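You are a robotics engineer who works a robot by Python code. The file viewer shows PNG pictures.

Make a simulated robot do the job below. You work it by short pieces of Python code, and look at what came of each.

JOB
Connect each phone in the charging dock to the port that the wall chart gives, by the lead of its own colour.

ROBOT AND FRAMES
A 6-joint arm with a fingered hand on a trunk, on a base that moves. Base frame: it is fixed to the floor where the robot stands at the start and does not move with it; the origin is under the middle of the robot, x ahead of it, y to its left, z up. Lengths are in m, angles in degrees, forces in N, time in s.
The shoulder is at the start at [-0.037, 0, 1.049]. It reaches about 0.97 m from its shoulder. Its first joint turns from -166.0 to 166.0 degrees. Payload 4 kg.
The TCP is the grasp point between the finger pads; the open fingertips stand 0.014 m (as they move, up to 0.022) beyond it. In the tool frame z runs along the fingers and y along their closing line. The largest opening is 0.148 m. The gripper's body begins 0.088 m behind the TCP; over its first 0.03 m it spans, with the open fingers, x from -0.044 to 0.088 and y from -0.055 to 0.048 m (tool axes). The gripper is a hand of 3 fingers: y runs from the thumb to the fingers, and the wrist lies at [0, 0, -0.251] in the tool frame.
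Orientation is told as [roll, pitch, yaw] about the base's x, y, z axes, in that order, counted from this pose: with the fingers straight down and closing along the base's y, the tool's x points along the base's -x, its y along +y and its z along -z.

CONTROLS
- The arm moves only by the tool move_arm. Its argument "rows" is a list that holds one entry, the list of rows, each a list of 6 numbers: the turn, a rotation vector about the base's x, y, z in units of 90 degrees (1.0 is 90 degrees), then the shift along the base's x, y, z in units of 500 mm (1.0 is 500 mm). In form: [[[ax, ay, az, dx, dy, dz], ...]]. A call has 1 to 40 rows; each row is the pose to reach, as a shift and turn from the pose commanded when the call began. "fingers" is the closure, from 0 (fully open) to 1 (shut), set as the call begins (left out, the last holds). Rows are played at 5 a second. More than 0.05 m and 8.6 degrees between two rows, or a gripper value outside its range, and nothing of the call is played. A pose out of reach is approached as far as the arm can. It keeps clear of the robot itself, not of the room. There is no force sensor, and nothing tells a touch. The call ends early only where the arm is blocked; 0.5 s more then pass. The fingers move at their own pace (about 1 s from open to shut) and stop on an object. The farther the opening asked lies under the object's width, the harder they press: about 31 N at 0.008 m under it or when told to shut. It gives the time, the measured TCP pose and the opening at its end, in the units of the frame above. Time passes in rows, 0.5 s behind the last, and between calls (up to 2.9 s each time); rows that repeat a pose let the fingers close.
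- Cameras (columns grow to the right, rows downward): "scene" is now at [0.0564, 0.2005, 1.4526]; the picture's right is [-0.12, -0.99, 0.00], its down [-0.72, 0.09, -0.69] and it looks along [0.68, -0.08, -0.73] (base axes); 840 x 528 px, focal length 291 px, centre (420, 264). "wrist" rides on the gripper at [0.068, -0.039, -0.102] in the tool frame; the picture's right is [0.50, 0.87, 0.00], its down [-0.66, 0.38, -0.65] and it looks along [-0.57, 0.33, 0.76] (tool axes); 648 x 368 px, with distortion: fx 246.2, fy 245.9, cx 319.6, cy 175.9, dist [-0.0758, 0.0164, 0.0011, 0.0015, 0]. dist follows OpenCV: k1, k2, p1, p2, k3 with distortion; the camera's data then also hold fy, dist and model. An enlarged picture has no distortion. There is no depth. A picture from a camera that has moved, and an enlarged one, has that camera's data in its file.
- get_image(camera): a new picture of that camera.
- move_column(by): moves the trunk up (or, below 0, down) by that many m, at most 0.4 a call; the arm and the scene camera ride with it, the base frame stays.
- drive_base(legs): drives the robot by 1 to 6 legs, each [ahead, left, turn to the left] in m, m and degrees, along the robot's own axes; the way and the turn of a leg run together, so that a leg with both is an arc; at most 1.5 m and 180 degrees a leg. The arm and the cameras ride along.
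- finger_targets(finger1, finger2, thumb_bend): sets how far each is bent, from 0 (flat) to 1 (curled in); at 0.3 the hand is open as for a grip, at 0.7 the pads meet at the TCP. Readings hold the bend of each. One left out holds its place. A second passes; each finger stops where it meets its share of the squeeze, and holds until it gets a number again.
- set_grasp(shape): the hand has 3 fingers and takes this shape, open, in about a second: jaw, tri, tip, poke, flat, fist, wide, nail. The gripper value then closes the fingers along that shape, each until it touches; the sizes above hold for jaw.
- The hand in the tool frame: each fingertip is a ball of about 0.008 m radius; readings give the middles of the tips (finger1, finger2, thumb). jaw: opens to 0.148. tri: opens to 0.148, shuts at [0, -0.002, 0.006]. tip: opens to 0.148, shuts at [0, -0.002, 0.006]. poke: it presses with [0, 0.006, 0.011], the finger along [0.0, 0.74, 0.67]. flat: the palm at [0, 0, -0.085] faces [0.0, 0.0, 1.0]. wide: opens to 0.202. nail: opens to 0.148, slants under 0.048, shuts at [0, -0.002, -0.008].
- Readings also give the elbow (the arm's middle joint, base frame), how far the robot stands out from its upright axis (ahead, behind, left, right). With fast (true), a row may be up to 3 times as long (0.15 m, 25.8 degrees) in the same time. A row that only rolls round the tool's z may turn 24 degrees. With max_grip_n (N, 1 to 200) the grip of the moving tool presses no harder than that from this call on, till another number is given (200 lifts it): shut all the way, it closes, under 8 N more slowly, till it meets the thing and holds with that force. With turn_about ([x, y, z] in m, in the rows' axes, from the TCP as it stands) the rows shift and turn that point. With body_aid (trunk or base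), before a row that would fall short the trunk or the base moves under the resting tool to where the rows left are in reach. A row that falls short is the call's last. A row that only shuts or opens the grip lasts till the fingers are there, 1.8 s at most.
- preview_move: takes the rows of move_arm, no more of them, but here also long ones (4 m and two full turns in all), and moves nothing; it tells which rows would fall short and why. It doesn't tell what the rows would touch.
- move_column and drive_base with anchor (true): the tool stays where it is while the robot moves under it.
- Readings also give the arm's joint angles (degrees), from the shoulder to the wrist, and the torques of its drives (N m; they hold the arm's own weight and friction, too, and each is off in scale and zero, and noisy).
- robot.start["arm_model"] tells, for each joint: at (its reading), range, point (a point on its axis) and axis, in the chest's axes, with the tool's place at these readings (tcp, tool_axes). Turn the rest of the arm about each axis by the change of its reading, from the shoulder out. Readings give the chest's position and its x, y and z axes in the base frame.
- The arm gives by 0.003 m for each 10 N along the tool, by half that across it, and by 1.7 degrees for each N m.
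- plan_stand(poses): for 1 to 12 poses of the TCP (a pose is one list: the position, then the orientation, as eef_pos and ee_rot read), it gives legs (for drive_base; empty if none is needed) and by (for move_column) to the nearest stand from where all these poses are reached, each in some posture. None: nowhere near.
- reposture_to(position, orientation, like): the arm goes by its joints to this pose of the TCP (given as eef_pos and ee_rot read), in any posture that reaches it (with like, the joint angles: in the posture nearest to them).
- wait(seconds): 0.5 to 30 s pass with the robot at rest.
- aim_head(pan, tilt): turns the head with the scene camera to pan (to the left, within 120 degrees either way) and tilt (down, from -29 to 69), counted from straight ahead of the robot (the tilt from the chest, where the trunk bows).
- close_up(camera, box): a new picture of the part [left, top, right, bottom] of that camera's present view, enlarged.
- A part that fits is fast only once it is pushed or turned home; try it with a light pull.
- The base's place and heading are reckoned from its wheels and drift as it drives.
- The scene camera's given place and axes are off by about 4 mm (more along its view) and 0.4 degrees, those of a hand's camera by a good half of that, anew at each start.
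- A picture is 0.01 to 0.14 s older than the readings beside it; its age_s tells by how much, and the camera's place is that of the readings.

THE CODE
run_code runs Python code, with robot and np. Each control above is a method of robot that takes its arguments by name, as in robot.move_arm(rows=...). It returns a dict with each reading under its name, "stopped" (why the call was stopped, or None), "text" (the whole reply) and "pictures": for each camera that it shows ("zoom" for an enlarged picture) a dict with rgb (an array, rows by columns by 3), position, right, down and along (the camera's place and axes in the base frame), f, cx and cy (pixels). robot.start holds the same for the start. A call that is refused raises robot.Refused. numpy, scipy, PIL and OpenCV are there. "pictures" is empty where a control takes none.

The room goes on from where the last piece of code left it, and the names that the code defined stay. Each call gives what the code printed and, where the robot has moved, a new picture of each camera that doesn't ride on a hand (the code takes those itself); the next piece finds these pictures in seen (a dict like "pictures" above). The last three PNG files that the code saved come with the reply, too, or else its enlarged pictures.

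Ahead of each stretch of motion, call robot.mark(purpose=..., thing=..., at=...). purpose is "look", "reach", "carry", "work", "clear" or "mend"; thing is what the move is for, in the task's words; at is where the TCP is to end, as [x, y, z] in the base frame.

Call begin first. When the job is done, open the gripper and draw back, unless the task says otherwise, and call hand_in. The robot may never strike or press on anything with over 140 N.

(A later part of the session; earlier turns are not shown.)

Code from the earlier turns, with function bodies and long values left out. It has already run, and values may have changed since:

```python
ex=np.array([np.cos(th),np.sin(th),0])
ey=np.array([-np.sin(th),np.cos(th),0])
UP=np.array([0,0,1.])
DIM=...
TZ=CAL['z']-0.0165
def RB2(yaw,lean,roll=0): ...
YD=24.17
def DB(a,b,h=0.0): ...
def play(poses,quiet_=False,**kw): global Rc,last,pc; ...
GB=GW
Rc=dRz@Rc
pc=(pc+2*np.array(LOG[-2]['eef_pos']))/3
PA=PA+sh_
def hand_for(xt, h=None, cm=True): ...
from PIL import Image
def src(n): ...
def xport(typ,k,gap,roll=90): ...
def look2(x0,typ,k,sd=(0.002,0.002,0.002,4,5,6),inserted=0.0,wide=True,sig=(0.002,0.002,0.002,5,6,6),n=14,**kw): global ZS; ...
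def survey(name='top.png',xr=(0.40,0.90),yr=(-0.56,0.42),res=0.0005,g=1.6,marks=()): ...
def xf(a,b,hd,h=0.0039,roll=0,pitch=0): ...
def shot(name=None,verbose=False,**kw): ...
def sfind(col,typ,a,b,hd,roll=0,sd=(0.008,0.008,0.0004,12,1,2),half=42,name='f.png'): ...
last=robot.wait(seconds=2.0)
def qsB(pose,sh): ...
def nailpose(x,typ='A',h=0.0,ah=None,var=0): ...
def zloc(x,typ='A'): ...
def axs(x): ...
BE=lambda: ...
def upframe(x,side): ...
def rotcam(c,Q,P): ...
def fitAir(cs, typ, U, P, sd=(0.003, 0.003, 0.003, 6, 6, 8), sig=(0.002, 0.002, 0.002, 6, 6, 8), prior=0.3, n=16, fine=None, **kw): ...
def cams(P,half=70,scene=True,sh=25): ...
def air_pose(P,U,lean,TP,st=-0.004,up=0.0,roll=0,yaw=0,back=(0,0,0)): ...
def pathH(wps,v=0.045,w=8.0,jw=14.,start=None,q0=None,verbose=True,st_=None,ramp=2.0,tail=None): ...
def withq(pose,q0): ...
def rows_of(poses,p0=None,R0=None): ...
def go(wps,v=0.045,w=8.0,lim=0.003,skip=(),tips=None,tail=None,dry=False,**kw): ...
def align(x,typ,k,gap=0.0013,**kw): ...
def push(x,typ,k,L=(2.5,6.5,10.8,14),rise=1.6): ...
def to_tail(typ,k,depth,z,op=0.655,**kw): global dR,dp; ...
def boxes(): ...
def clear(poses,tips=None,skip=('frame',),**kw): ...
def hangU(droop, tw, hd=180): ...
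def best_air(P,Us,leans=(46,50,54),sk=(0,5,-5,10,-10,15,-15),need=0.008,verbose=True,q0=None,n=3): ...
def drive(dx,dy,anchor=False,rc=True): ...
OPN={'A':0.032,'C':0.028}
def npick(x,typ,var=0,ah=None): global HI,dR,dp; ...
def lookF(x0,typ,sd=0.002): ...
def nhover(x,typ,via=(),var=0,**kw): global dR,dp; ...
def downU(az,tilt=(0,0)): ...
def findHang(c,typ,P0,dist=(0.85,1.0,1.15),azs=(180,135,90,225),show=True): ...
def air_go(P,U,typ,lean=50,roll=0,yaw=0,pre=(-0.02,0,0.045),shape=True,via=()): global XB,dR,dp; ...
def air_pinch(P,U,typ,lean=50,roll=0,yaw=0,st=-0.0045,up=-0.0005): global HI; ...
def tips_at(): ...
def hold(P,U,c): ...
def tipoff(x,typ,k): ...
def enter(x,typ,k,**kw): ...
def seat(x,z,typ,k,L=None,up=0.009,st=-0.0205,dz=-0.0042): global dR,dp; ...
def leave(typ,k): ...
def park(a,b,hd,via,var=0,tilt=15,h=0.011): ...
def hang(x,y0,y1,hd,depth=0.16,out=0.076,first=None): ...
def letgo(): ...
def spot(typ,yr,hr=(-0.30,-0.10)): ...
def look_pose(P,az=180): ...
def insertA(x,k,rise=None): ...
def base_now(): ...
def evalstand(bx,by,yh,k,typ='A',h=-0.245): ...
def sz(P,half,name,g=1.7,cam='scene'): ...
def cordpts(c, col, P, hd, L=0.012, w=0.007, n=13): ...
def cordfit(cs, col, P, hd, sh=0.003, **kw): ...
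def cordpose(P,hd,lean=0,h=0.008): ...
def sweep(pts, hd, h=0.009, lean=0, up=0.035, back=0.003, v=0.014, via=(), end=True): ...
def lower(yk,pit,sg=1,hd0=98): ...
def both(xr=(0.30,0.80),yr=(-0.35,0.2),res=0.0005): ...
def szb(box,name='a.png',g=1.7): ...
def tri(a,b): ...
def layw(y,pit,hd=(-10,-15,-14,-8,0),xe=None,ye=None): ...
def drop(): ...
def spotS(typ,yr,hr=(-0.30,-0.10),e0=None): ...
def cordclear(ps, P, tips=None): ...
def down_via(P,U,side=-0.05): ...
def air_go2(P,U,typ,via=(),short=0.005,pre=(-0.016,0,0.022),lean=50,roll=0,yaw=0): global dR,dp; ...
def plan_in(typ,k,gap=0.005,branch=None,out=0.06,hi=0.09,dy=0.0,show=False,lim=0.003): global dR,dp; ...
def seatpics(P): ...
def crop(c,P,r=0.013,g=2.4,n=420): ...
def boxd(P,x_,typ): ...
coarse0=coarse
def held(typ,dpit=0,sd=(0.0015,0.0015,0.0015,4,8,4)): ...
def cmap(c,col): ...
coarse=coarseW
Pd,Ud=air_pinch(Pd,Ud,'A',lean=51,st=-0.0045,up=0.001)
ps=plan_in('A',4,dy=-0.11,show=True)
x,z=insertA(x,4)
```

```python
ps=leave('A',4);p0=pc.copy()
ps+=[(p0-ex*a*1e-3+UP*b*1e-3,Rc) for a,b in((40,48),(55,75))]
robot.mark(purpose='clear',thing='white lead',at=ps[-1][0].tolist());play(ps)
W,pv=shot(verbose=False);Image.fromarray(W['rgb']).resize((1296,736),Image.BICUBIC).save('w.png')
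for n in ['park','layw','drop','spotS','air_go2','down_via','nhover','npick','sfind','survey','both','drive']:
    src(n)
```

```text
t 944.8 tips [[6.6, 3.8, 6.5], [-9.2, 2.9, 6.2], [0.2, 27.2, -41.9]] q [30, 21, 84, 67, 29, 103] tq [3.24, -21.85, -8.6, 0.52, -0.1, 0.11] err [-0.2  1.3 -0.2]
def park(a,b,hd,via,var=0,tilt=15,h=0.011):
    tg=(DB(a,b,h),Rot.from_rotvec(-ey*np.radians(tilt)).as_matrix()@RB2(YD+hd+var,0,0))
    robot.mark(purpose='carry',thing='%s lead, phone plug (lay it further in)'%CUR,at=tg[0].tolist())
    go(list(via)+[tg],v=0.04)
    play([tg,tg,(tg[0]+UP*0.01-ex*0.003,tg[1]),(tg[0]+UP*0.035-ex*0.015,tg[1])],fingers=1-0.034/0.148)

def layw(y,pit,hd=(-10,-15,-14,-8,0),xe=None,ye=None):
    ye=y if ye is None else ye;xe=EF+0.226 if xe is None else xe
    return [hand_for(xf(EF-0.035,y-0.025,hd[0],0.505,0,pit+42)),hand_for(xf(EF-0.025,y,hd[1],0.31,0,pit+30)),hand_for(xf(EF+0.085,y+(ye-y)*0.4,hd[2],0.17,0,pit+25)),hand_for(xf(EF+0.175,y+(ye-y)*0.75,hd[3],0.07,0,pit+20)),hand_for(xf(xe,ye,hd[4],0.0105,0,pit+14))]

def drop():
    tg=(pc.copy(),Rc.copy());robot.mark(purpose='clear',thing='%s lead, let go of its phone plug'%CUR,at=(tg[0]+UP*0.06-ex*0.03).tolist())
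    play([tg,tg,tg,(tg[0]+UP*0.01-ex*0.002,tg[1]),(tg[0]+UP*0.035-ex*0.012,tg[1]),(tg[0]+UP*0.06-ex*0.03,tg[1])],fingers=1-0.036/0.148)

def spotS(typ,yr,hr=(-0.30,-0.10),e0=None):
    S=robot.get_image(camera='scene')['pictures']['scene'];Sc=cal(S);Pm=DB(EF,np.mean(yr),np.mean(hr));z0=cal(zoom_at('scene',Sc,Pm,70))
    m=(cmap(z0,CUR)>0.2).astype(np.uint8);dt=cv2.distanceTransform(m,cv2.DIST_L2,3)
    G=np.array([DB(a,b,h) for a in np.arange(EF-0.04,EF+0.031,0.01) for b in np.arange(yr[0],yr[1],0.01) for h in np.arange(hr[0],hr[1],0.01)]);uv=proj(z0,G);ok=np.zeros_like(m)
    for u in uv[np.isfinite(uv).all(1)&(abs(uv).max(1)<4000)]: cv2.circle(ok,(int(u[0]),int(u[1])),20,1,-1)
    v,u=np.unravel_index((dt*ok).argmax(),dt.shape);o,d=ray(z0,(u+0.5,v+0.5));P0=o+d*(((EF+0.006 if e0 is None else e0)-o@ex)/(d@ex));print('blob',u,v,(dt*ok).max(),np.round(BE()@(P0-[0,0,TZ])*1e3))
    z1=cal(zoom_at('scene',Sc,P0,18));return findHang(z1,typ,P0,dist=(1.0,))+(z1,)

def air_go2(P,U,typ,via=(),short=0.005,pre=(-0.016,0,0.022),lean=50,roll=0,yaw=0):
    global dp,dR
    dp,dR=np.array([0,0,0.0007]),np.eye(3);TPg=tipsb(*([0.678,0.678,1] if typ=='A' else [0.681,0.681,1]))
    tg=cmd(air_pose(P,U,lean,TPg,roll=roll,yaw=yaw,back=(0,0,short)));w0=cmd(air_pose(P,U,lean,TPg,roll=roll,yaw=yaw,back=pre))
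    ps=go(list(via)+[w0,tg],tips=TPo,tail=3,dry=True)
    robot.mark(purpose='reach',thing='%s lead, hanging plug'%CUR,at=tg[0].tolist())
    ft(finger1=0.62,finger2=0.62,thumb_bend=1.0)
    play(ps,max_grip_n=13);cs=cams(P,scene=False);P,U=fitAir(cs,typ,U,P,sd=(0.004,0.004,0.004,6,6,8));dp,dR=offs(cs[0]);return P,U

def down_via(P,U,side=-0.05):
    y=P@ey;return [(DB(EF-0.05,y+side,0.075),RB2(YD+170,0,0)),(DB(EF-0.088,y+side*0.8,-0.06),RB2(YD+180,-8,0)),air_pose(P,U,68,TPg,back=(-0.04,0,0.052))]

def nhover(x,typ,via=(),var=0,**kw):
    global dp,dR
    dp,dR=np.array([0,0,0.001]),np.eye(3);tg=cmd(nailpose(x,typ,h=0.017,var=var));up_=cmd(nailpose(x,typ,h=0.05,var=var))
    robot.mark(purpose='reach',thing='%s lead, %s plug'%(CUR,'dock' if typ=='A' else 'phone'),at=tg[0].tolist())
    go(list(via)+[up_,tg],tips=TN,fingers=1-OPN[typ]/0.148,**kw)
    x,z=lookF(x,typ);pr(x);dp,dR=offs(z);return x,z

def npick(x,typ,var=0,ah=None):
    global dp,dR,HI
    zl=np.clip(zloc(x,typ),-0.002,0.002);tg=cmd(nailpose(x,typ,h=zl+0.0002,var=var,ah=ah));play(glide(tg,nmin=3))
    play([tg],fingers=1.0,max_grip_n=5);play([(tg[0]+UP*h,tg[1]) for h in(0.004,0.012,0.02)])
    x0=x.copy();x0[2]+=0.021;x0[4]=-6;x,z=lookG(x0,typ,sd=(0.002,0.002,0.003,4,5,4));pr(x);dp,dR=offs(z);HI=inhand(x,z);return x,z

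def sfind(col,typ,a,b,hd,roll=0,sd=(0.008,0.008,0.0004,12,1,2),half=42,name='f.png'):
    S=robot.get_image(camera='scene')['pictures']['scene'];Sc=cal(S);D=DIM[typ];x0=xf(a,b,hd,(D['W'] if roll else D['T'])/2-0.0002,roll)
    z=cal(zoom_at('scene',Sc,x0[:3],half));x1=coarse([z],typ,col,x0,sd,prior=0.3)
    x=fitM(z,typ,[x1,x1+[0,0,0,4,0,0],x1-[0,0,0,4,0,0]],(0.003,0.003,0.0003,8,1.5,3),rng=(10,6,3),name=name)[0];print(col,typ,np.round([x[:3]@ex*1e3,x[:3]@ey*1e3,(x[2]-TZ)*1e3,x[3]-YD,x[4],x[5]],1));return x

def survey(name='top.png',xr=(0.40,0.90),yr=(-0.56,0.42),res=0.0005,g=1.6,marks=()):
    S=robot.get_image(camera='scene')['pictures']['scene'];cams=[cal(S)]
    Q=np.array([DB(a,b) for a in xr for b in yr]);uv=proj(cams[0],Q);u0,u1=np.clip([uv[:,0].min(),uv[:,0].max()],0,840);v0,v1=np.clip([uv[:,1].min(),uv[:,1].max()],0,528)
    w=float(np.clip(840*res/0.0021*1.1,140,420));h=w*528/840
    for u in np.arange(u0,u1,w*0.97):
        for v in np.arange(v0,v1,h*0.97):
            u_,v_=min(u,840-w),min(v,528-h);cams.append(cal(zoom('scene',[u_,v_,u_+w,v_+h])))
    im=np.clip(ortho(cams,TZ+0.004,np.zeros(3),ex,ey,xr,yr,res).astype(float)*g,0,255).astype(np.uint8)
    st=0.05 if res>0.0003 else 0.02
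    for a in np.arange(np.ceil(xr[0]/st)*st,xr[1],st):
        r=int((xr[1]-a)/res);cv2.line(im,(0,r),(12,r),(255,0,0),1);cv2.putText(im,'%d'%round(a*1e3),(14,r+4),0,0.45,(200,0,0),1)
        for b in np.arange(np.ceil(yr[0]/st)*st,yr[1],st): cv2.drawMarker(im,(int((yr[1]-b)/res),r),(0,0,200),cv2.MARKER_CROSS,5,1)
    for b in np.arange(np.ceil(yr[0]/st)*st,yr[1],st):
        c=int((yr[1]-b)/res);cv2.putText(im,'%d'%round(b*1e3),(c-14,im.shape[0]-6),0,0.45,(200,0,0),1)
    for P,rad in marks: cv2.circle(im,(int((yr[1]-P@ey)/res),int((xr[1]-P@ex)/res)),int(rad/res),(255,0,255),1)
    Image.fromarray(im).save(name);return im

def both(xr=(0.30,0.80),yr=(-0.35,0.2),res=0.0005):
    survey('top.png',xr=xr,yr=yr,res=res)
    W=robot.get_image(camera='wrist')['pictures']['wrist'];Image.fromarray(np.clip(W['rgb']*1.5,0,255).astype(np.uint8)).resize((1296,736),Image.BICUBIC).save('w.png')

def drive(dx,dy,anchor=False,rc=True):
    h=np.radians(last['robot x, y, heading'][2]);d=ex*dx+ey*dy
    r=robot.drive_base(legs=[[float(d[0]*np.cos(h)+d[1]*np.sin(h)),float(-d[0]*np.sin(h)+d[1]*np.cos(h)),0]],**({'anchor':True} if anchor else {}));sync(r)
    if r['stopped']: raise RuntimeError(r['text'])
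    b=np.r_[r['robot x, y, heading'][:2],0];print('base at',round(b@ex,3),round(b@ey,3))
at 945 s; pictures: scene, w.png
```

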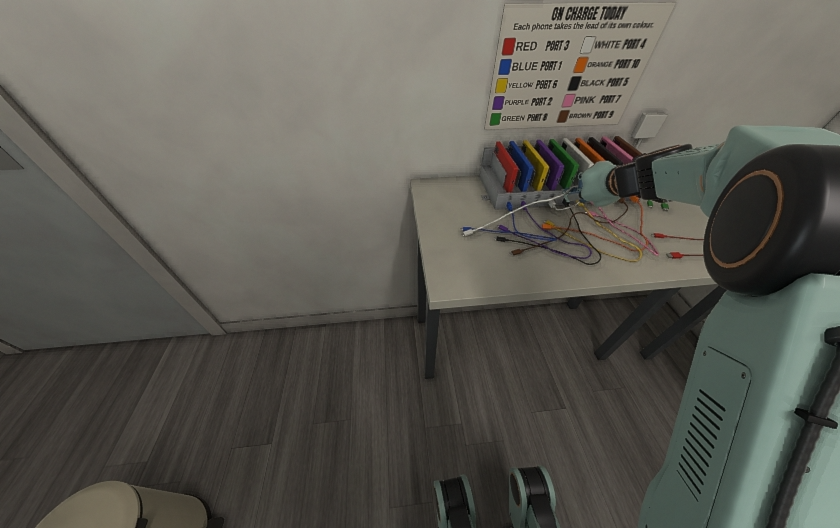

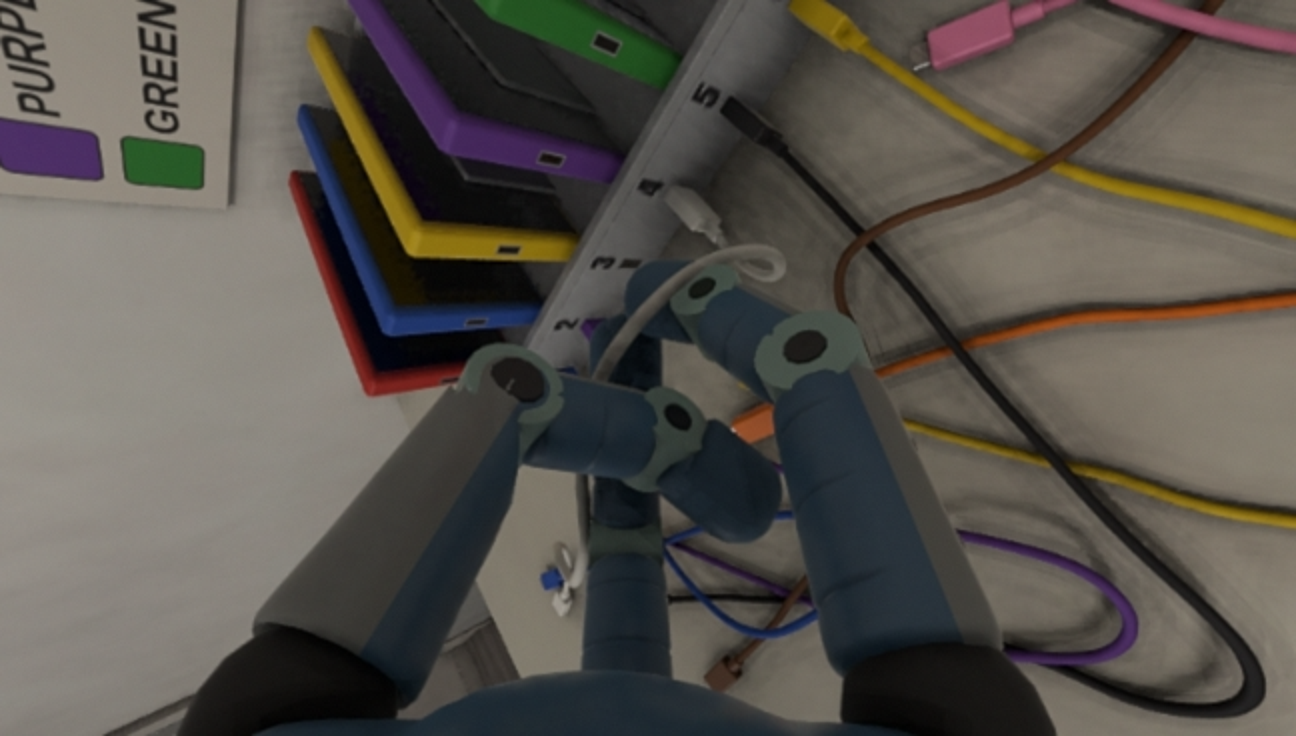

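```python
G=pc+Rc@GB;print(BE()@(G-[0,0,TZ]));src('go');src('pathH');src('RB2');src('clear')
R1=RB2(YD,0,0);print(np.round(Rc,2),np.round(R1,2))
```

```text
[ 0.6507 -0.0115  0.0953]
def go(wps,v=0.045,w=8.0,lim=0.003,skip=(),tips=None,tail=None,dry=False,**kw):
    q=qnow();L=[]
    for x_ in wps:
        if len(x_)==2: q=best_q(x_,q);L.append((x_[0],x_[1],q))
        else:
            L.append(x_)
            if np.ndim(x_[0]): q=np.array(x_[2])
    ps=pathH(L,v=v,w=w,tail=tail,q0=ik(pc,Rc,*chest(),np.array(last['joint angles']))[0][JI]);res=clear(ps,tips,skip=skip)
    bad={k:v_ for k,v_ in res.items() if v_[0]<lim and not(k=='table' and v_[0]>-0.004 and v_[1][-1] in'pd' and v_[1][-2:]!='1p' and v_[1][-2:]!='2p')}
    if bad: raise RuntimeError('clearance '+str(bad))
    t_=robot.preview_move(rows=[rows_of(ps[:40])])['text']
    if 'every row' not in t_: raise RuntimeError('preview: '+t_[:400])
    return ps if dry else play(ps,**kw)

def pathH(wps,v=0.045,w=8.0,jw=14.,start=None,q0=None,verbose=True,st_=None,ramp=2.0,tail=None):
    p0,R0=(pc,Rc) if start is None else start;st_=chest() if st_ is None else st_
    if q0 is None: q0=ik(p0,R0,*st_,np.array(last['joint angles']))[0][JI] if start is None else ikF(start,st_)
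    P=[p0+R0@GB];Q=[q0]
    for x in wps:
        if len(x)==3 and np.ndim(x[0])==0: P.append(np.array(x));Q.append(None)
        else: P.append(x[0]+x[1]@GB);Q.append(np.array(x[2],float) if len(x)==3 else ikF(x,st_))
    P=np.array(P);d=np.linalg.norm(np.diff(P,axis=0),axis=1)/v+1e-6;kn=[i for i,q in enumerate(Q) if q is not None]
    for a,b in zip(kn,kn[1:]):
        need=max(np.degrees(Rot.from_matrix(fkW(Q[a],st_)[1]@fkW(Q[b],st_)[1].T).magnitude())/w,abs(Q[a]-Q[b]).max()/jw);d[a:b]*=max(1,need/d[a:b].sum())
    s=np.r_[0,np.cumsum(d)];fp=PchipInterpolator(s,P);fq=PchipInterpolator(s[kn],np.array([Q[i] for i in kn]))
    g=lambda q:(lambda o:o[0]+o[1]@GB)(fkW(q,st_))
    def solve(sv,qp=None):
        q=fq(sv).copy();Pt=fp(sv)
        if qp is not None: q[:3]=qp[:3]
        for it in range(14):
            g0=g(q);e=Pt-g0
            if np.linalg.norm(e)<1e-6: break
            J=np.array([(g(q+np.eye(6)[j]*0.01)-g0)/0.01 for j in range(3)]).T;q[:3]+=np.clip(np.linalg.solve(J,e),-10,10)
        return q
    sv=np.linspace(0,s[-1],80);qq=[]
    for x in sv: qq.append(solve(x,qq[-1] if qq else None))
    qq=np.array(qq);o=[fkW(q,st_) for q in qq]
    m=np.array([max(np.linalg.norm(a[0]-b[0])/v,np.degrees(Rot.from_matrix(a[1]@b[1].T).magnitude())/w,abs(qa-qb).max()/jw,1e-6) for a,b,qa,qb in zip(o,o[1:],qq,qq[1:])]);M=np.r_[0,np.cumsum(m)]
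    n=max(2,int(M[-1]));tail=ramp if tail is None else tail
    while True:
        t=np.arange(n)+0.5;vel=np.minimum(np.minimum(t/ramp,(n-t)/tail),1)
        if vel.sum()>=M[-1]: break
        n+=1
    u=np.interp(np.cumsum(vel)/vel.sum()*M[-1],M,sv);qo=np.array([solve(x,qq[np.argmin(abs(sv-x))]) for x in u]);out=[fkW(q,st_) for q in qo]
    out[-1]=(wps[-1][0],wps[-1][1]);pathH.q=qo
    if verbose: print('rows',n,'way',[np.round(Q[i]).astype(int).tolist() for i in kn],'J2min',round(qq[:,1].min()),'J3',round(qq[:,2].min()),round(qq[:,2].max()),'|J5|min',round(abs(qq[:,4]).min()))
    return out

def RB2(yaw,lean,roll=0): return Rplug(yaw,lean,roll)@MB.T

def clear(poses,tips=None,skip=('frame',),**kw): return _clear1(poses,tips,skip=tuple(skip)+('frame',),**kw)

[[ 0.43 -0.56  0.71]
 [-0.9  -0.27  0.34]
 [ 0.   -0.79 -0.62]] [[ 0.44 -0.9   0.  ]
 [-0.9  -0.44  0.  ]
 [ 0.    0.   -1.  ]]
at 945 s; pictures: none, as the robot has not moved
```

```python
for ln,a in ((8,0.615),(12,0.62),(16,0.62)):
    R1=RB2(YD,ln,0);tg=(DB(a,0.0,0.085)-R1@GB,R1)
    try:
        ps=go([tg],dry=True,tips=np.array(last['fingertips']));print(ln,len(ps));break
    except Exception as e: print(ln,e)
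robot.mark(purpose='clear',thing='white lead, shed the cord from the fingers',at=ps[-1][0].tolist());play(ps)
both(xr=(0.40,0.80),yr=(-0.15,0.40))
```

```text
rows 9 way [[30, 22, 84, 67, 29, 103], [24, 49, 19, 9, 93, 158]] J2min 22 J3 19 84 |J5|min 29
clearance all > 12 mm
8 9
t 947.3 tips [[6.6, 3.8, 6.5], [-8.0, 3.2, 5.5], [0.2, 27.2, -41.9]] q [24, 47, 21, 9, 91, 158] tq [3.08, -26.67, -7.4, 0.28, -0.02, 0.06] err [-1.8 -1.3  0.1]
at 947 s; pictures: scene, top.png, w.png
```

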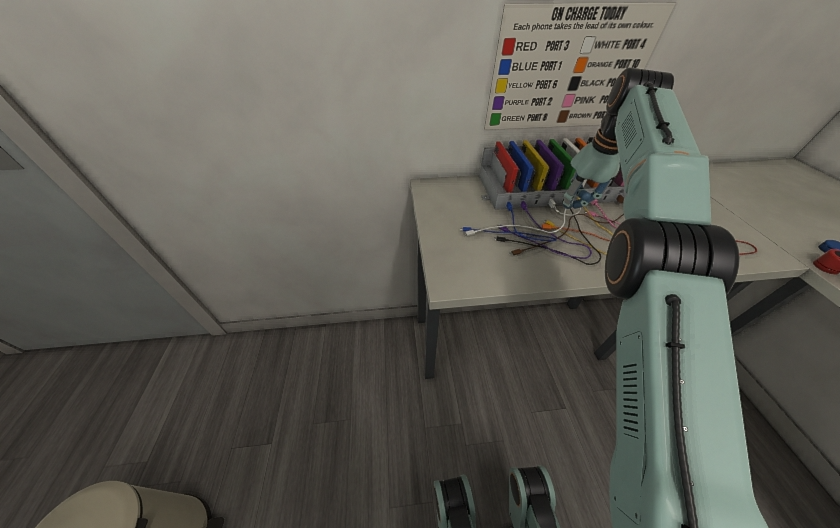

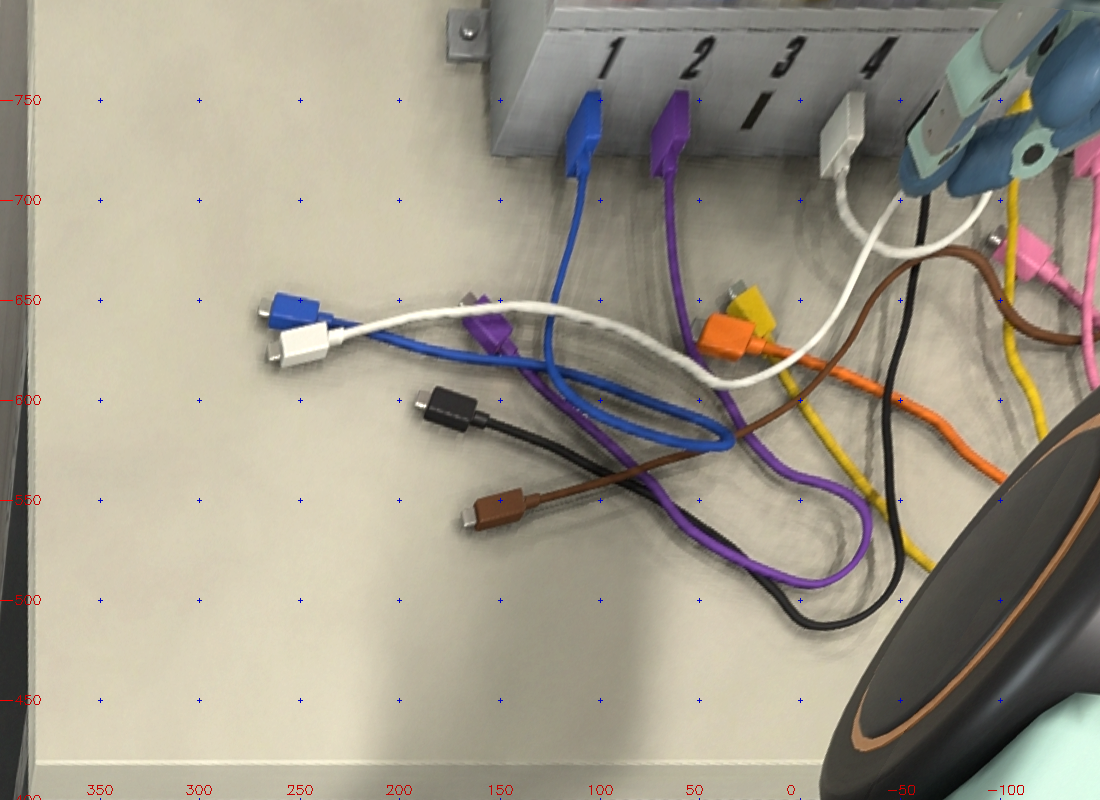

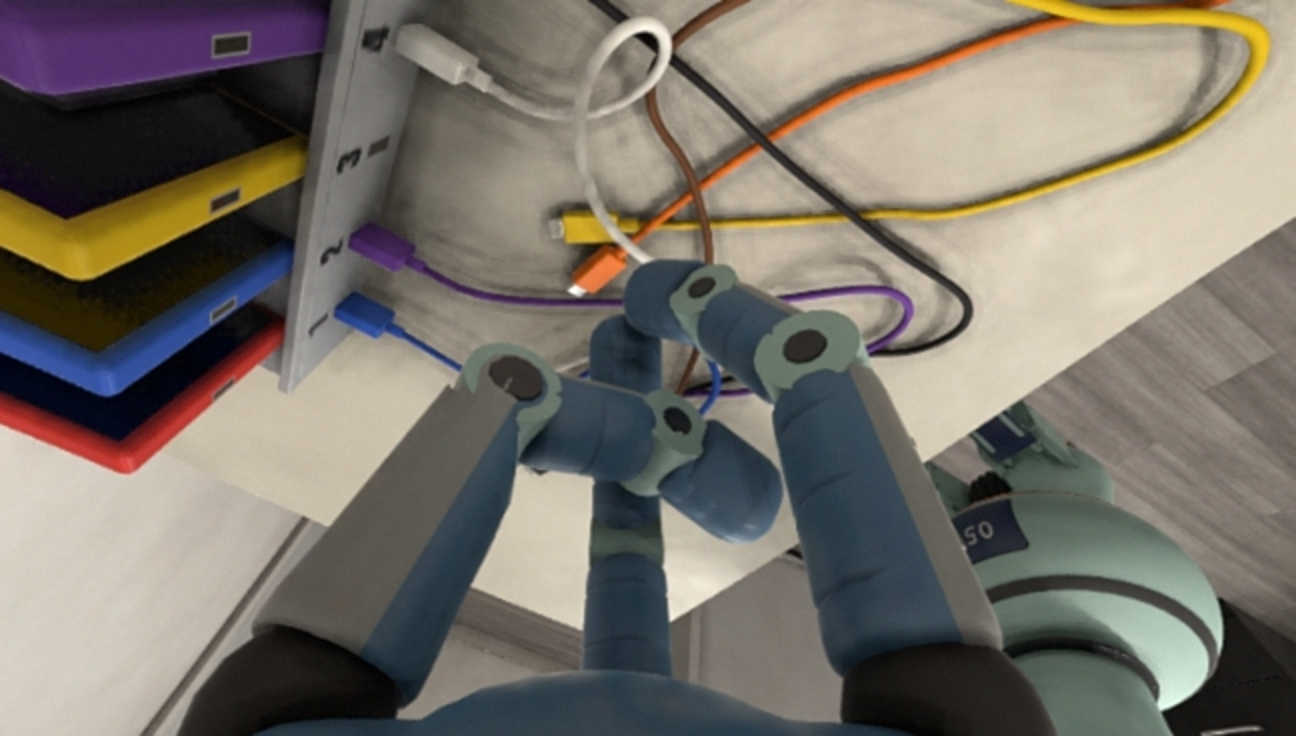

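```python
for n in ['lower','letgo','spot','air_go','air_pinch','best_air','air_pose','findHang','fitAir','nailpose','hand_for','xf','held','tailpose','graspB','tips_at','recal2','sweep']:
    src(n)
print(coarse is coarse0, DIM, OPN)
survey('top.png',xr=(0.46,0.68),yr=(-0.06,0.28),res=0.0003)
```

```text
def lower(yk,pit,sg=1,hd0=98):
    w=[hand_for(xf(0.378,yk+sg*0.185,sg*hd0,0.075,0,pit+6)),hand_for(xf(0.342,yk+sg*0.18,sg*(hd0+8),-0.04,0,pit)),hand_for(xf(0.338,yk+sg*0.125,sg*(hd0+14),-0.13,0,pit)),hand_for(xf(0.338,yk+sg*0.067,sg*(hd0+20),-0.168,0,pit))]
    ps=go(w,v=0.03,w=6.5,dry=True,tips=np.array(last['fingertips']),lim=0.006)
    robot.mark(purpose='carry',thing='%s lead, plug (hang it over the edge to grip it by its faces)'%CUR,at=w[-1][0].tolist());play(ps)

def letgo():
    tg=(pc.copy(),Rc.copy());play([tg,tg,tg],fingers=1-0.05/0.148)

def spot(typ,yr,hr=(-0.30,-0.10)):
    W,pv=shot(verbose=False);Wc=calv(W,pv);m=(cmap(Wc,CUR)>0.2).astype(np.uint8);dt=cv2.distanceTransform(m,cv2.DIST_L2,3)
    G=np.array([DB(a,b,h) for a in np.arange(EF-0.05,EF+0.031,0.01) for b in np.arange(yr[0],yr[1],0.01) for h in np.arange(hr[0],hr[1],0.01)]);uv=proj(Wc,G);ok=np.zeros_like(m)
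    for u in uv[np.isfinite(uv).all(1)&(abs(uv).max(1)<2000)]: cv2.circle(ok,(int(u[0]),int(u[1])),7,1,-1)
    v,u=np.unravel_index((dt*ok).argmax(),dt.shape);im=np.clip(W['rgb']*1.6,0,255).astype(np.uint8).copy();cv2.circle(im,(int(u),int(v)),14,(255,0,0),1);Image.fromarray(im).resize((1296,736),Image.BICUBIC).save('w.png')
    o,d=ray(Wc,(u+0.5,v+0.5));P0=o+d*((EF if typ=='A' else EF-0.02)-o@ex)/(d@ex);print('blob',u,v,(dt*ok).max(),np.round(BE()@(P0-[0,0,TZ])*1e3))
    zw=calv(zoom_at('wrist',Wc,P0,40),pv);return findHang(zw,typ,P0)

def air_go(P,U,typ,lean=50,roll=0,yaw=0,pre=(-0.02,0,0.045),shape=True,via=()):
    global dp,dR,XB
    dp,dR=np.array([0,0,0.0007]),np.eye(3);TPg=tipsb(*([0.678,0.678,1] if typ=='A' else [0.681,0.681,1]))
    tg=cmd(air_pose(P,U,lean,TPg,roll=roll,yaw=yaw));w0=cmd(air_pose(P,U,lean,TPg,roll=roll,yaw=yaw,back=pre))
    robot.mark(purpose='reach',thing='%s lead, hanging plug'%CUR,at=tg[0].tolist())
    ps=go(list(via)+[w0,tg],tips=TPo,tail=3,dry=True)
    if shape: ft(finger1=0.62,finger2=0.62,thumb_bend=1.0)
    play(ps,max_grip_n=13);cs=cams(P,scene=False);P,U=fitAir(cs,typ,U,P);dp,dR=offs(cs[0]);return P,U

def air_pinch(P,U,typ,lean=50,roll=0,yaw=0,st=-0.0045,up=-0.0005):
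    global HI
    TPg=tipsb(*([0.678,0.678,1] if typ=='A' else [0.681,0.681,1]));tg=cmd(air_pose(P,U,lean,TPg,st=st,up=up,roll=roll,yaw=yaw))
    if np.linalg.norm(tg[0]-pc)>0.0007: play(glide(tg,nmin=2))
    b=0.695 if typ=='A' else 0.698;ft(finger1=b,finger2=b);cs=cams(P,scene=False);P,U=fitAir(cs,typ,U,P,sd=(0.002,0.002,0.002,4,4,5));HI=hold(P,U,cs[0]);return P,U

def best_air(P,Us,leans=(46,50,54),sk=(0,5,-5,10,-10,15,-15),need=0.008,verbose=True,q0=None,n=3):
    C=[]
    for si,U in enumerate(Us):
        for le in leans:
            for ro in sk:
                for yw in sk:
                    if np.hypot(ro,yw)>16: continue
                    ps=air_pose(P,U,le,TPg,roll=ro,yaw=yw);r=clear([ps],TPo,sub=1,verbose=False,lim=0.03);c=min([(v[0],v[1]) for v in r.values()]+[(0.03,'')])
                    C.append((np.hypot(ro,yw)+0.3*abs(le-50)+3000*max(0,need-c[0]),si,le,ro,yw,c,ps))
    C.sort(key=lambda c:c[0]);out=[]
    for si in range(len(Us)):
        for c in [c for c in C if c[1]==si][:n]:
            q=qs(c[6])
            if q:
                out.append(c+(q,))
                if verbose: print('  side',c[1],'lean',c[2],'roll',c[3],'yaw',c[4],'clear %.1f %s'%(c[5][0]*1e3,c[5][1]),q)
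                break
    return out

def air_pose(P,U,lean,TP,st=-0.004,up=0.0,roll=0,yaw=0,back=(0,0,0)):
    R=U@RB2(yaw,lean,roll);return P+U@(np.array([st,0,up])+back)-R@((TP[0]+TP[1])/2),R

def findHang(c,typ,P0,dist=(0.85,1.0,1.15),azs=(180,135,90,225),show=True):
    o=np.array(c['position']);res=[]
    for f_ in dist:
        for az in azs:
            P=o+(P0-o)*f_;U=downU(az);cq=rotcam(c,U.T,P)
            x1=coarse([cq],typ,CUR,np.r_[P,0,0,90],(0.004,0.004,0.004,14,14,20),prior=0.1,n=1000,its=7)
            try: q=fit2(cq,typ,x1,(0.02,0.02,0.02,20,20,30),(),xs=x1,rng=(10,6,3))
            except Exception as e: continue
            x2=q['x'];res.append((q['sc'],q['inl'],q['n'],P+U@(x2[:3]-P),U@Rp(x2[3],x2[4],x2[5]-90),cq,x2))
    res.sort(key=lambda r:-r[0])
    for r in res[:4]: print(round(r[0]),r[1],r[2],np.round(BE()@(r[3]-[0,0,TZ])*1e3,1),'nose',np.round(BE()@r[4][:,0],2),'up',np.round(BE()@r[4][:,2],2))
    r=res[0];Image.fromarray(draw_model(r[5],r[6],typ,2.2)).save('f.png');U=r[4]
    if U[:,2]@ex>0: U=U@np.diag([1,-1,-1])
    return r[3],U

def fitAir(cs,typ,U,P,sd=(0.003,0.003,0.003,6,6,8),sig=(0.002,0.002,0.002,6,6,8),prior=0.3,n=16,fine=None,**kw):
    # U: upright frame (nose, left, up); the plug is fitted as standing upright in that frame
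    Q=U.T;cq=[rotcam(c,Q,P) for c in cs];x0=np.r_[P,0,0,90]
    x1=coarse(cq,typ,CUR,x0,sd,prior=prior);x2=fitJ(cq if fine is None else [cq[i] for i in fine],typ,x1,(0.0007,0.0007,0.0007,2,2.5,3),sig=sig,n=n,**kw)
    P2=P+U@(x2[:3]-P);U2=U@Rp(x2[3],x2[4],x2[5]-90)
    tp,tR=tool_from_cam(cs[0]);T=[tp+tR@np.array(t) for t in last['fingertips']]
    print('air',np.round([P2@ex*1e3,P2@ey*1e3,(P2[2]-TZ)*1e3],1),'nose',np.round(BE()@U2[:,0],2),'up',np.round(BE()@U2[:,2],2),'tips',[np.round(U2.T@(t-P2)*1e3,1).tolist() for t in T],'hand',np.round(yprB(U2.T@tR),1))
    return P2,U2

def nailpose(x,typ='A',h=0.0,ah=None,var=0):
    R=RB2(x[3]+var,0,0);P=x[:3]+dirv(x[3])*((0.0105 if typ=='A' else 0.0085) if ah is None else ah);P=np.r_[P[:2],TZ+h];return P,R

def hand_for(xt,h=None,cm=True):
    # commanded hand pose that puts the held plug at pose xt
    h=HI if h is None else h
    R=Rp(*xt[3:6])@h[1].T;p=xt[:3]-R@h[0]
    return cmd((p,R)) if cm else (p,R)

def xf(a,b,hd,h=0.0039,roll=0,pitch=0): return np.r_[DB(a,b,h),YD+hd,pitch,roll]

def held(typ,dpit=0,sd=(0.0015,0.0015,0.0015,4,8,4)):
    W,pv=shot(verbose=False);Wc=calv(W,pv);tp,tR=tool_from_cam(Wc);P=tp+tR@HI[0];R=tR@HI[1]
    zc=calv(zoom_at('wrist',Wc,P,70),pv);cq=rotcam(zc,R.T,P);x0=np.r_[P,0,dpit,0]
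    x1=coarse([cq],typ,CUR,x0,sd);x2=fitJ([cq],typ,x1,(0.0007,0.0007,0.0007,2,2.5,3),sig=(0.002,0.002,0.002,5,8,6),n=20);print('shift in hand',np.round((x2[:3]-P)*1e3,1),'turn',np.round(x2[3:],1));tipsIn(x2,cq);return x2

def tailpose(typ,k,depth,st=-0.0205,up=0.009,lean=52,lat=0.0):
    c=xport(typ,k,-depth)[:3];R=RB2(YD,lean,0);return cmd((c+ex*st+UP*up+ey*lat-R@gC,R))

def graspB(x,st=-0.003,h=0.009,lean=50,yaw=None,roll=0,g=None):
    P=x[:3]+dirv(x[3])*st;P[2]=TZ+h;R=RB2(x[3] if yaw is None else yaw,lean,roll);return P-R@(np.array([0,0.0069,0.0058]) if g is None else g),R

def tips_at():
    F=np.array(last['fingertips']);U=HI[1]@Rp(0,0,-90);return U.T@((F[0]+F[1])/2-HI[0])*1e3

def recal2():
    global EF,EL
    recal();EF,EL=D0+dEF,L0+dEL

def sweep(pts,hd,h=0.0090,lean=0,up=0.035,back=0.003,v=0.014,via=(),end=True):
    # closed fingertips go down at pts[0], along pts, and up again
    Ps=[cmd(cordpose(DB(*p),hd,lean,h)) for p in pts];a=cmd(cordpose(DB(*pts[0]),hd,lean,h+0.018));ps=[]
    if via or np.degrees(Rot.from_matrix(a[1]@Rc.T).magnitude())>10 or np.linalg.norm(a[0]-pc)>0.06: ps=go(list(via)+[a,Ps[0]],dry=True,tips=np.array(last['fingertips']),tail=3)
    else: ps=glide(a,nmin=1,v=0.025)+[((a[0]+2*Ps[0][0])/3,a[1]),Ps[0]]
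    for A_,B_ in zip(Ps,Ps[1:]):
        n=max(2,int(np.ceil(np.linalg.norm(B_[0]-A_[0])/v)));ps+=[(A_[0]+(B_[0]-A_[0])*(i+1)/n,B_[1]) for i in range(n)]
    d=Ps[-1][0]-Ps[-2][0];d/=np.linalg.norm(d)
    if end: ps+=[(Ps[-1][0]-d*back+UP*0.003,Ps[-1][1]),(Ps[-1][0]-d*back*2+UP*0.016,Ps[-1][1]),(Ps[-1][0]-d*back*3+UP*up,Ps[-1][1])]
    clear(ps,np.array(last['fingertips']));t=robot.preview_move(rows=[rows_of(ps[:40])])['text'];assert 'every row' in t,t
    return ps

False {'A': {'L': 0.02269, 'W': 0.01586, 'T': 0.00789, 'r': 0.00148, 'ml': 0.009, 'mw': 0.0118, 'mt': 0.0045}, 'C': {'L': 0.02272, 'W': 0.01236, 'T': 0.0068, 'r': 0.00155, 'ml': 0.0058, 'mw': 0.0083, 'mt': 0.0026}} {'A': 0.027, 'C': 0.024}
at 947 s; pictures: top.png
```

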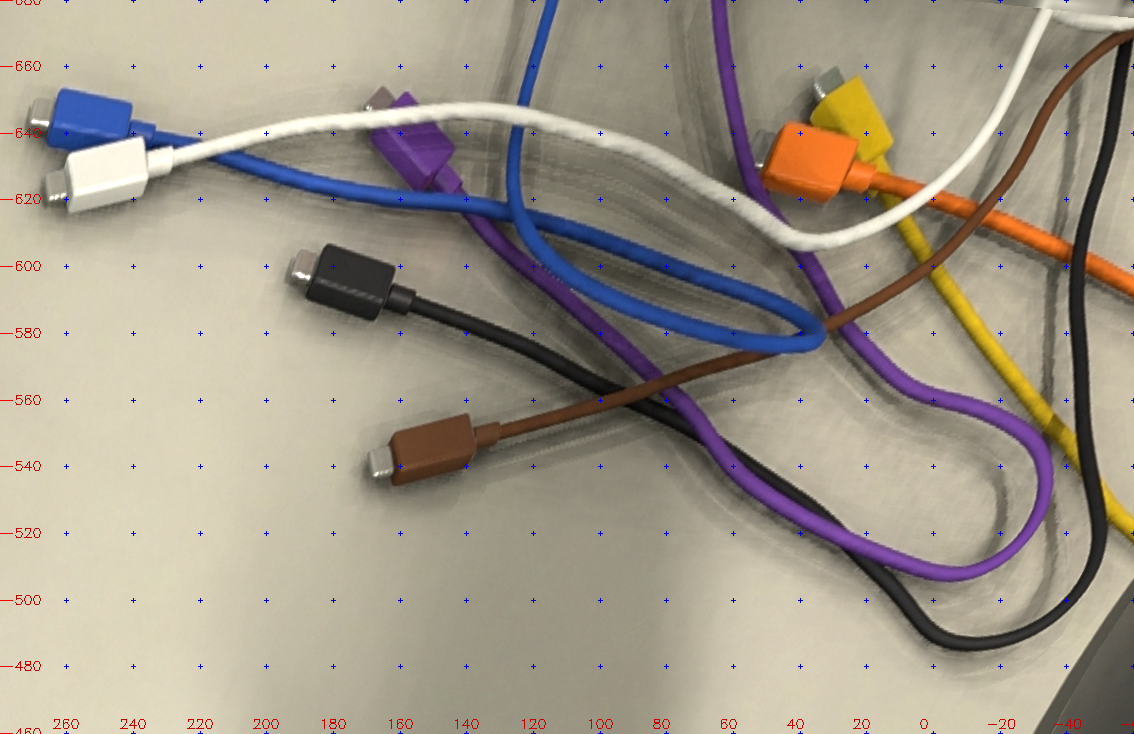

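```python
coarse=coarse0;CUR='brown'
x=sfind('brown','C',0.542,0.150,103)
x,z=nhover(x,'C',var=120,via=[(DB(0.57,0.07,0.11),RB2(YD+225-360+0,0,0))] if False else ())
```

```text
fit C [0.4259 0.3731 0.8021] [128.2  -2.2   2. ] inl 93/122 sc 48 sd [0.35 0.09 0.3 ] [0.6 0.6 1.2] | others [(48, 2), (48, 2)]
brown C [545.9 150.3   2.9 102.4  -2.2   2. ]
rows 31 way [[24, 49, 18, 9, 93, 159], [10, 24, 70, 2, 72, -52], [9, 25, 74, 2, 68, -52]] J2min 24 J3 18 74 |J5|min 68
clearance all > 12 mm
t 954.0 tips [[17.1, 9.7, -7.5], [-17.3, 9.7, -7.5], [-0.4, -20.3, -7.1]] q [9, 25, 74, 2, 68, -52] tq [2.05, -22.32, -7.41, 0.07, -0.01, 0.16] err [-1.2  0.1 -0.8]
no ports in view
fitJ C [545.78 149.29   3.58] [101.8  -2.6   0.2] inl ['91/117'] sd [0.09 0.05 0.1 ] [0.4 0.5 0.3]
  plug frame: L [  0.1 -15.8  21.5] R [29.6  1.8 22.8] heights L,R [25. 25.] hand [-111.6    0.1    0. ]
  tips (along,left,up) F1,F2,T [[29.6, 1.7, 22.8], [0.1, -15.9, 21.5], [-0.7, 18.5, 21.1]] heights [25.  25.  24.7] handB [-137.4    0.1    0. ]
plug [545.8 149.3   3.6 101.8  -2.6   0.2] bend [0.69, 0.69, 0.56]
at 954 s; pictures: scene, w.png, f.png
```

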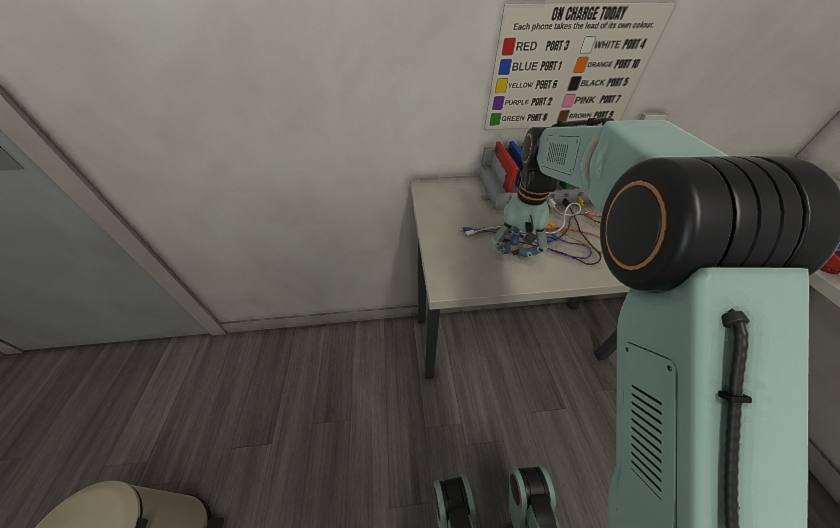

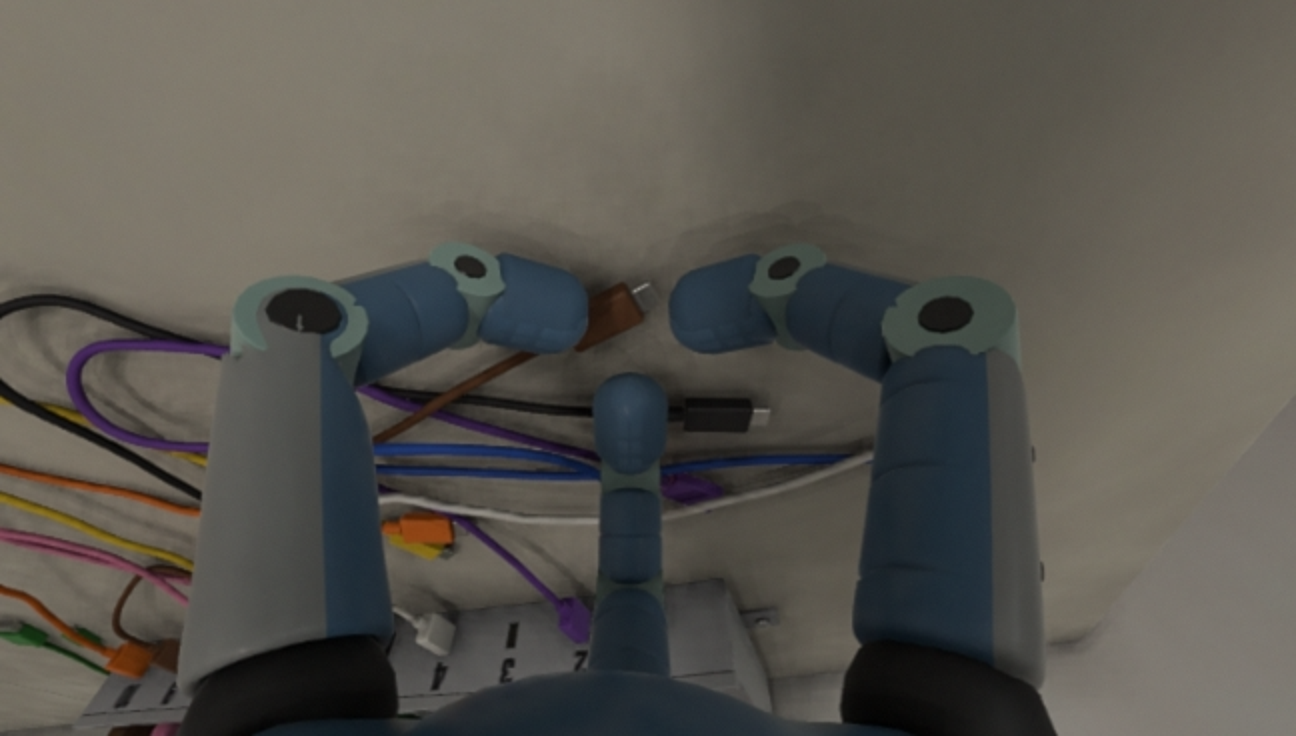

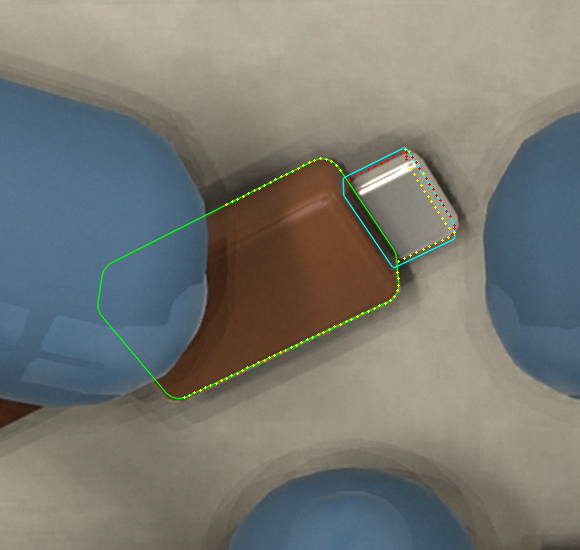

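```python
x,z=npick(x,'C',var=120);pit=x[4]
A_=np.array([0.715,PA[8]@ey,0.016])
W_=[(0.50,0.095,115,0.11,0),(0.415,0.02,135,0.16,8),(0.375,-0.03,145,0.15,12)]
for w in W_: print(np.linalg.norm(np.array([w[0],w[1],w[3]])-A_))
ps=go([hand_for(xf(a,b,hd,h,0,pit+t)) for a,b,hd,h,t in W_],v=0.03,w=6.5,dry=True,tips=np.array(last['fingertips']))
```

```text
t 955.0 tips [[17.1, 9.7, -7.5], [-17.3, 9.7, -7.5], [-0.4, -20.3, -7.1]] q [9, 26, 75, 2, 66, -51] tq [1.85, -22.39, -6.58, 0.11, 0.05, 0.13] err [-0.7 -0.4  0.2]
t 955.8 tips [[13.0, 6.9, -9.1], [-12.9, 6.7, -9.1], [-0.8, -15.3, -9.3]] q [9, 26, 75, 2, 66, -51] tq [1.84, -21.66, -7.08, -0.1, 0.06, 0.16] err [-0.8 -0.3  0.3]
t 956.9 tips [[11.1, 6.9, -9.3], [-11.6, 6.9, -9.5], [-0.8, -13.3, -9.2]] q [10, 25, 73, 2, 68, -51] tq [1.55, -22.27, -7.74, 0.06, 0.12, 0.1] err [-0.8  0.4 -0.4]
no ports in view
fitJ C [547.03 148.34  24.07] [100.7 -11.4   0.3] inl ['47/52'] sd [0.4  0.05 0.47] [1.  1.7 2. ]
  plug frame: L [  1.7 -10.9   5. ] R [20.9  0.7  8.6] heights L,R [28.6 28.3] hand [-112.8    0.     0. ]
  tips (along,left,up) F1,F2,T [[20.9, 0.6, 8.6], [1.7, -10.9, 4.9], [0.8, 11.9, 4.4]] heights [28.3 28.6 28.2] handB [-138.6    0.     0. ]
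plug [547.  148.3  24.1 100.7 -11.4   0.3] bend [0.72, 0.72, 0.6]
0.39218705894348016
0.40984630569579505
0.41154529643648463
rows 13 way [[10, 25, 73, 3, 68, -51], [17, 16, 75, 4, 76, -73], [32, 13, 74, 9, 89, -108], [39, 15, 74, 8, 93, -125]] J2min 13 J3 73 75 |J5|min 68
clearance all > 12 mm
at 957 s; pictures: scene, w.png, f.png
```

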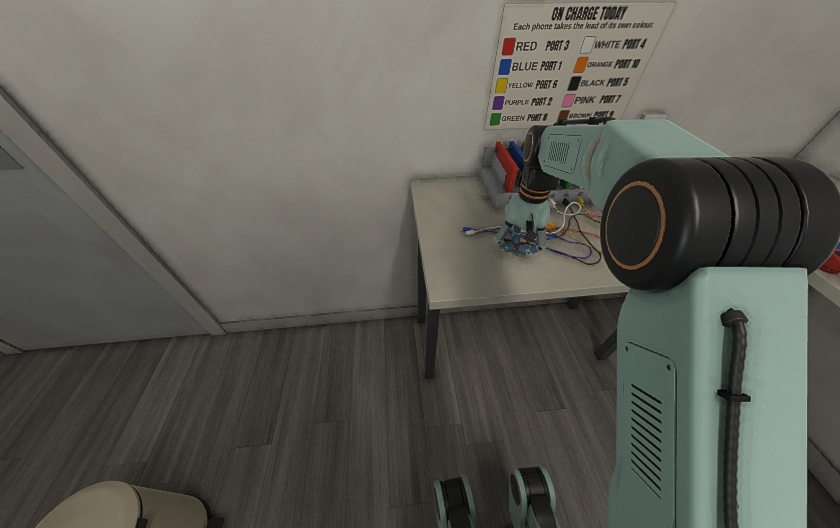

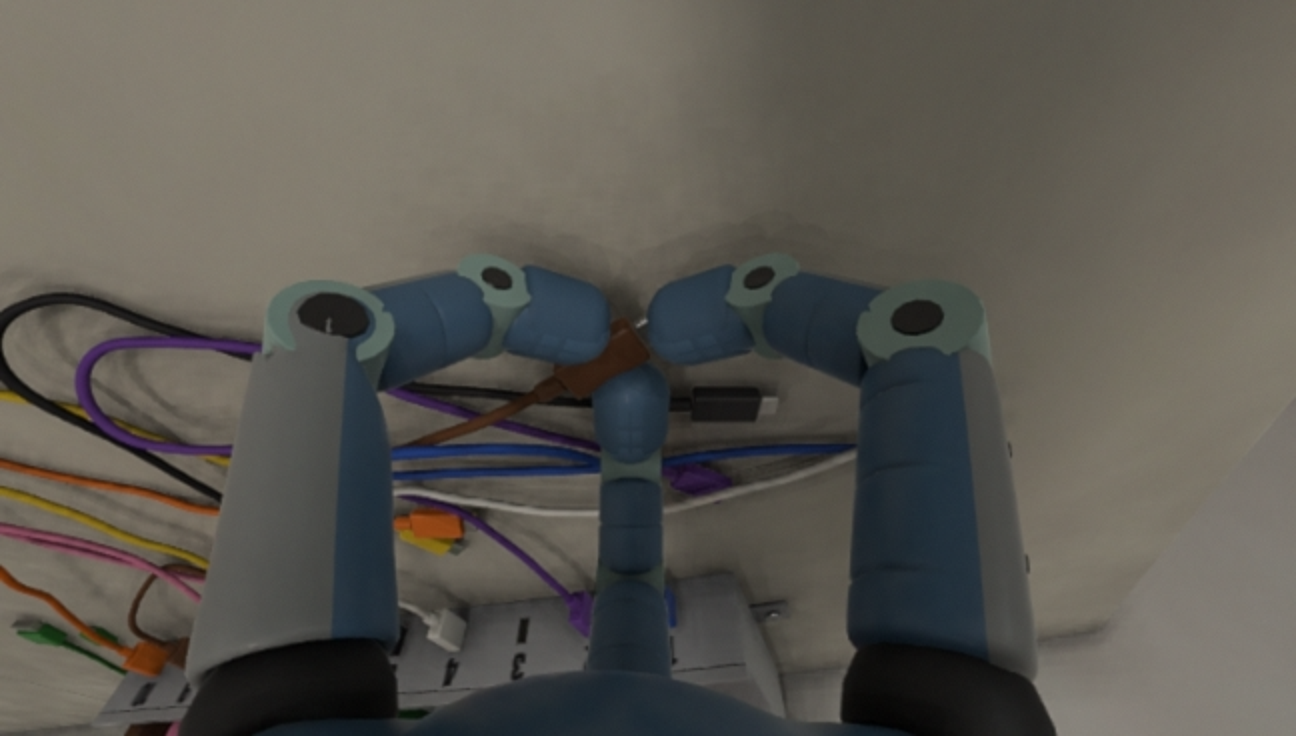

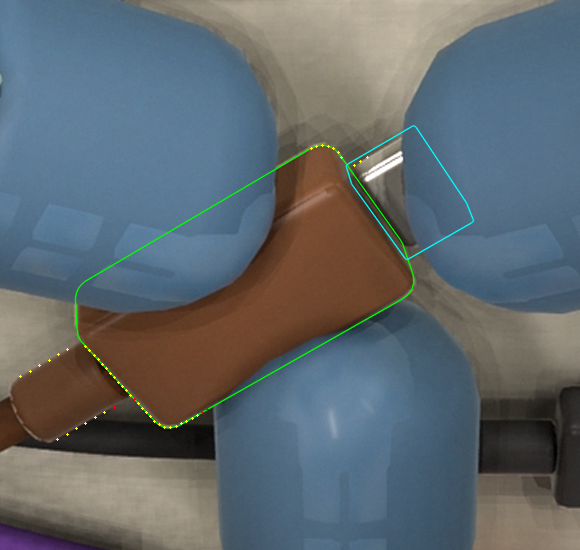

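```python
robot.mark(purpose='carry',thing='brown lead, phone plug (lift it off the other cords)',at=ps[-1][0].tolist());play(ps)
held('C')
W=robot.get_image(camera='wrist')['pictures']['wrist'];Image.fromarray(np.clip(W['rgb']*1.5,0,255).astype(np.uint8)).resize((1296,736),Image.BICUBIC).save('w.png');szb([480,170,720,320])
```

```text
t 960.0 tips [[11.1, 6.9, -9.3], [-12.2, 7.1, -9.0], [-0.8, -13.6, -7.8]] q [39, 15, 74, 8, 92, -125] tq [2.69, -19.17, -7.07, -0.03, 0.19, 0.18] err [-1.  -0.3 -0.9]
no ports in view
fitJ C [374.91 -28.73 149.24] [-25.8  -0.2  -0. ] inl ['47/55'] sd [0.15 0.29 0.45] [0.8 1.4 1.8]
  plug frame: L [  1.9 -11.7   4.6] R [21.4  0.4  8.8] heights L,R [153.9 158. ] hand [121.2  -6.1  -9.6]
shift in hand [-0.5  0.3 -0.2] turn [-0.  -0.2 -0. ]
  tips (along,left,up) F1,F2,T [[21.4, 0.4, 8.8], [1.9, -11.7, 4.6], [1.4, 11.9, 3.2]] heights [158.  153.9 152.4] handB [95.4 -6.1 -9.6]
at 960 s; pictures: scene, f.png, w.png, a.png
```

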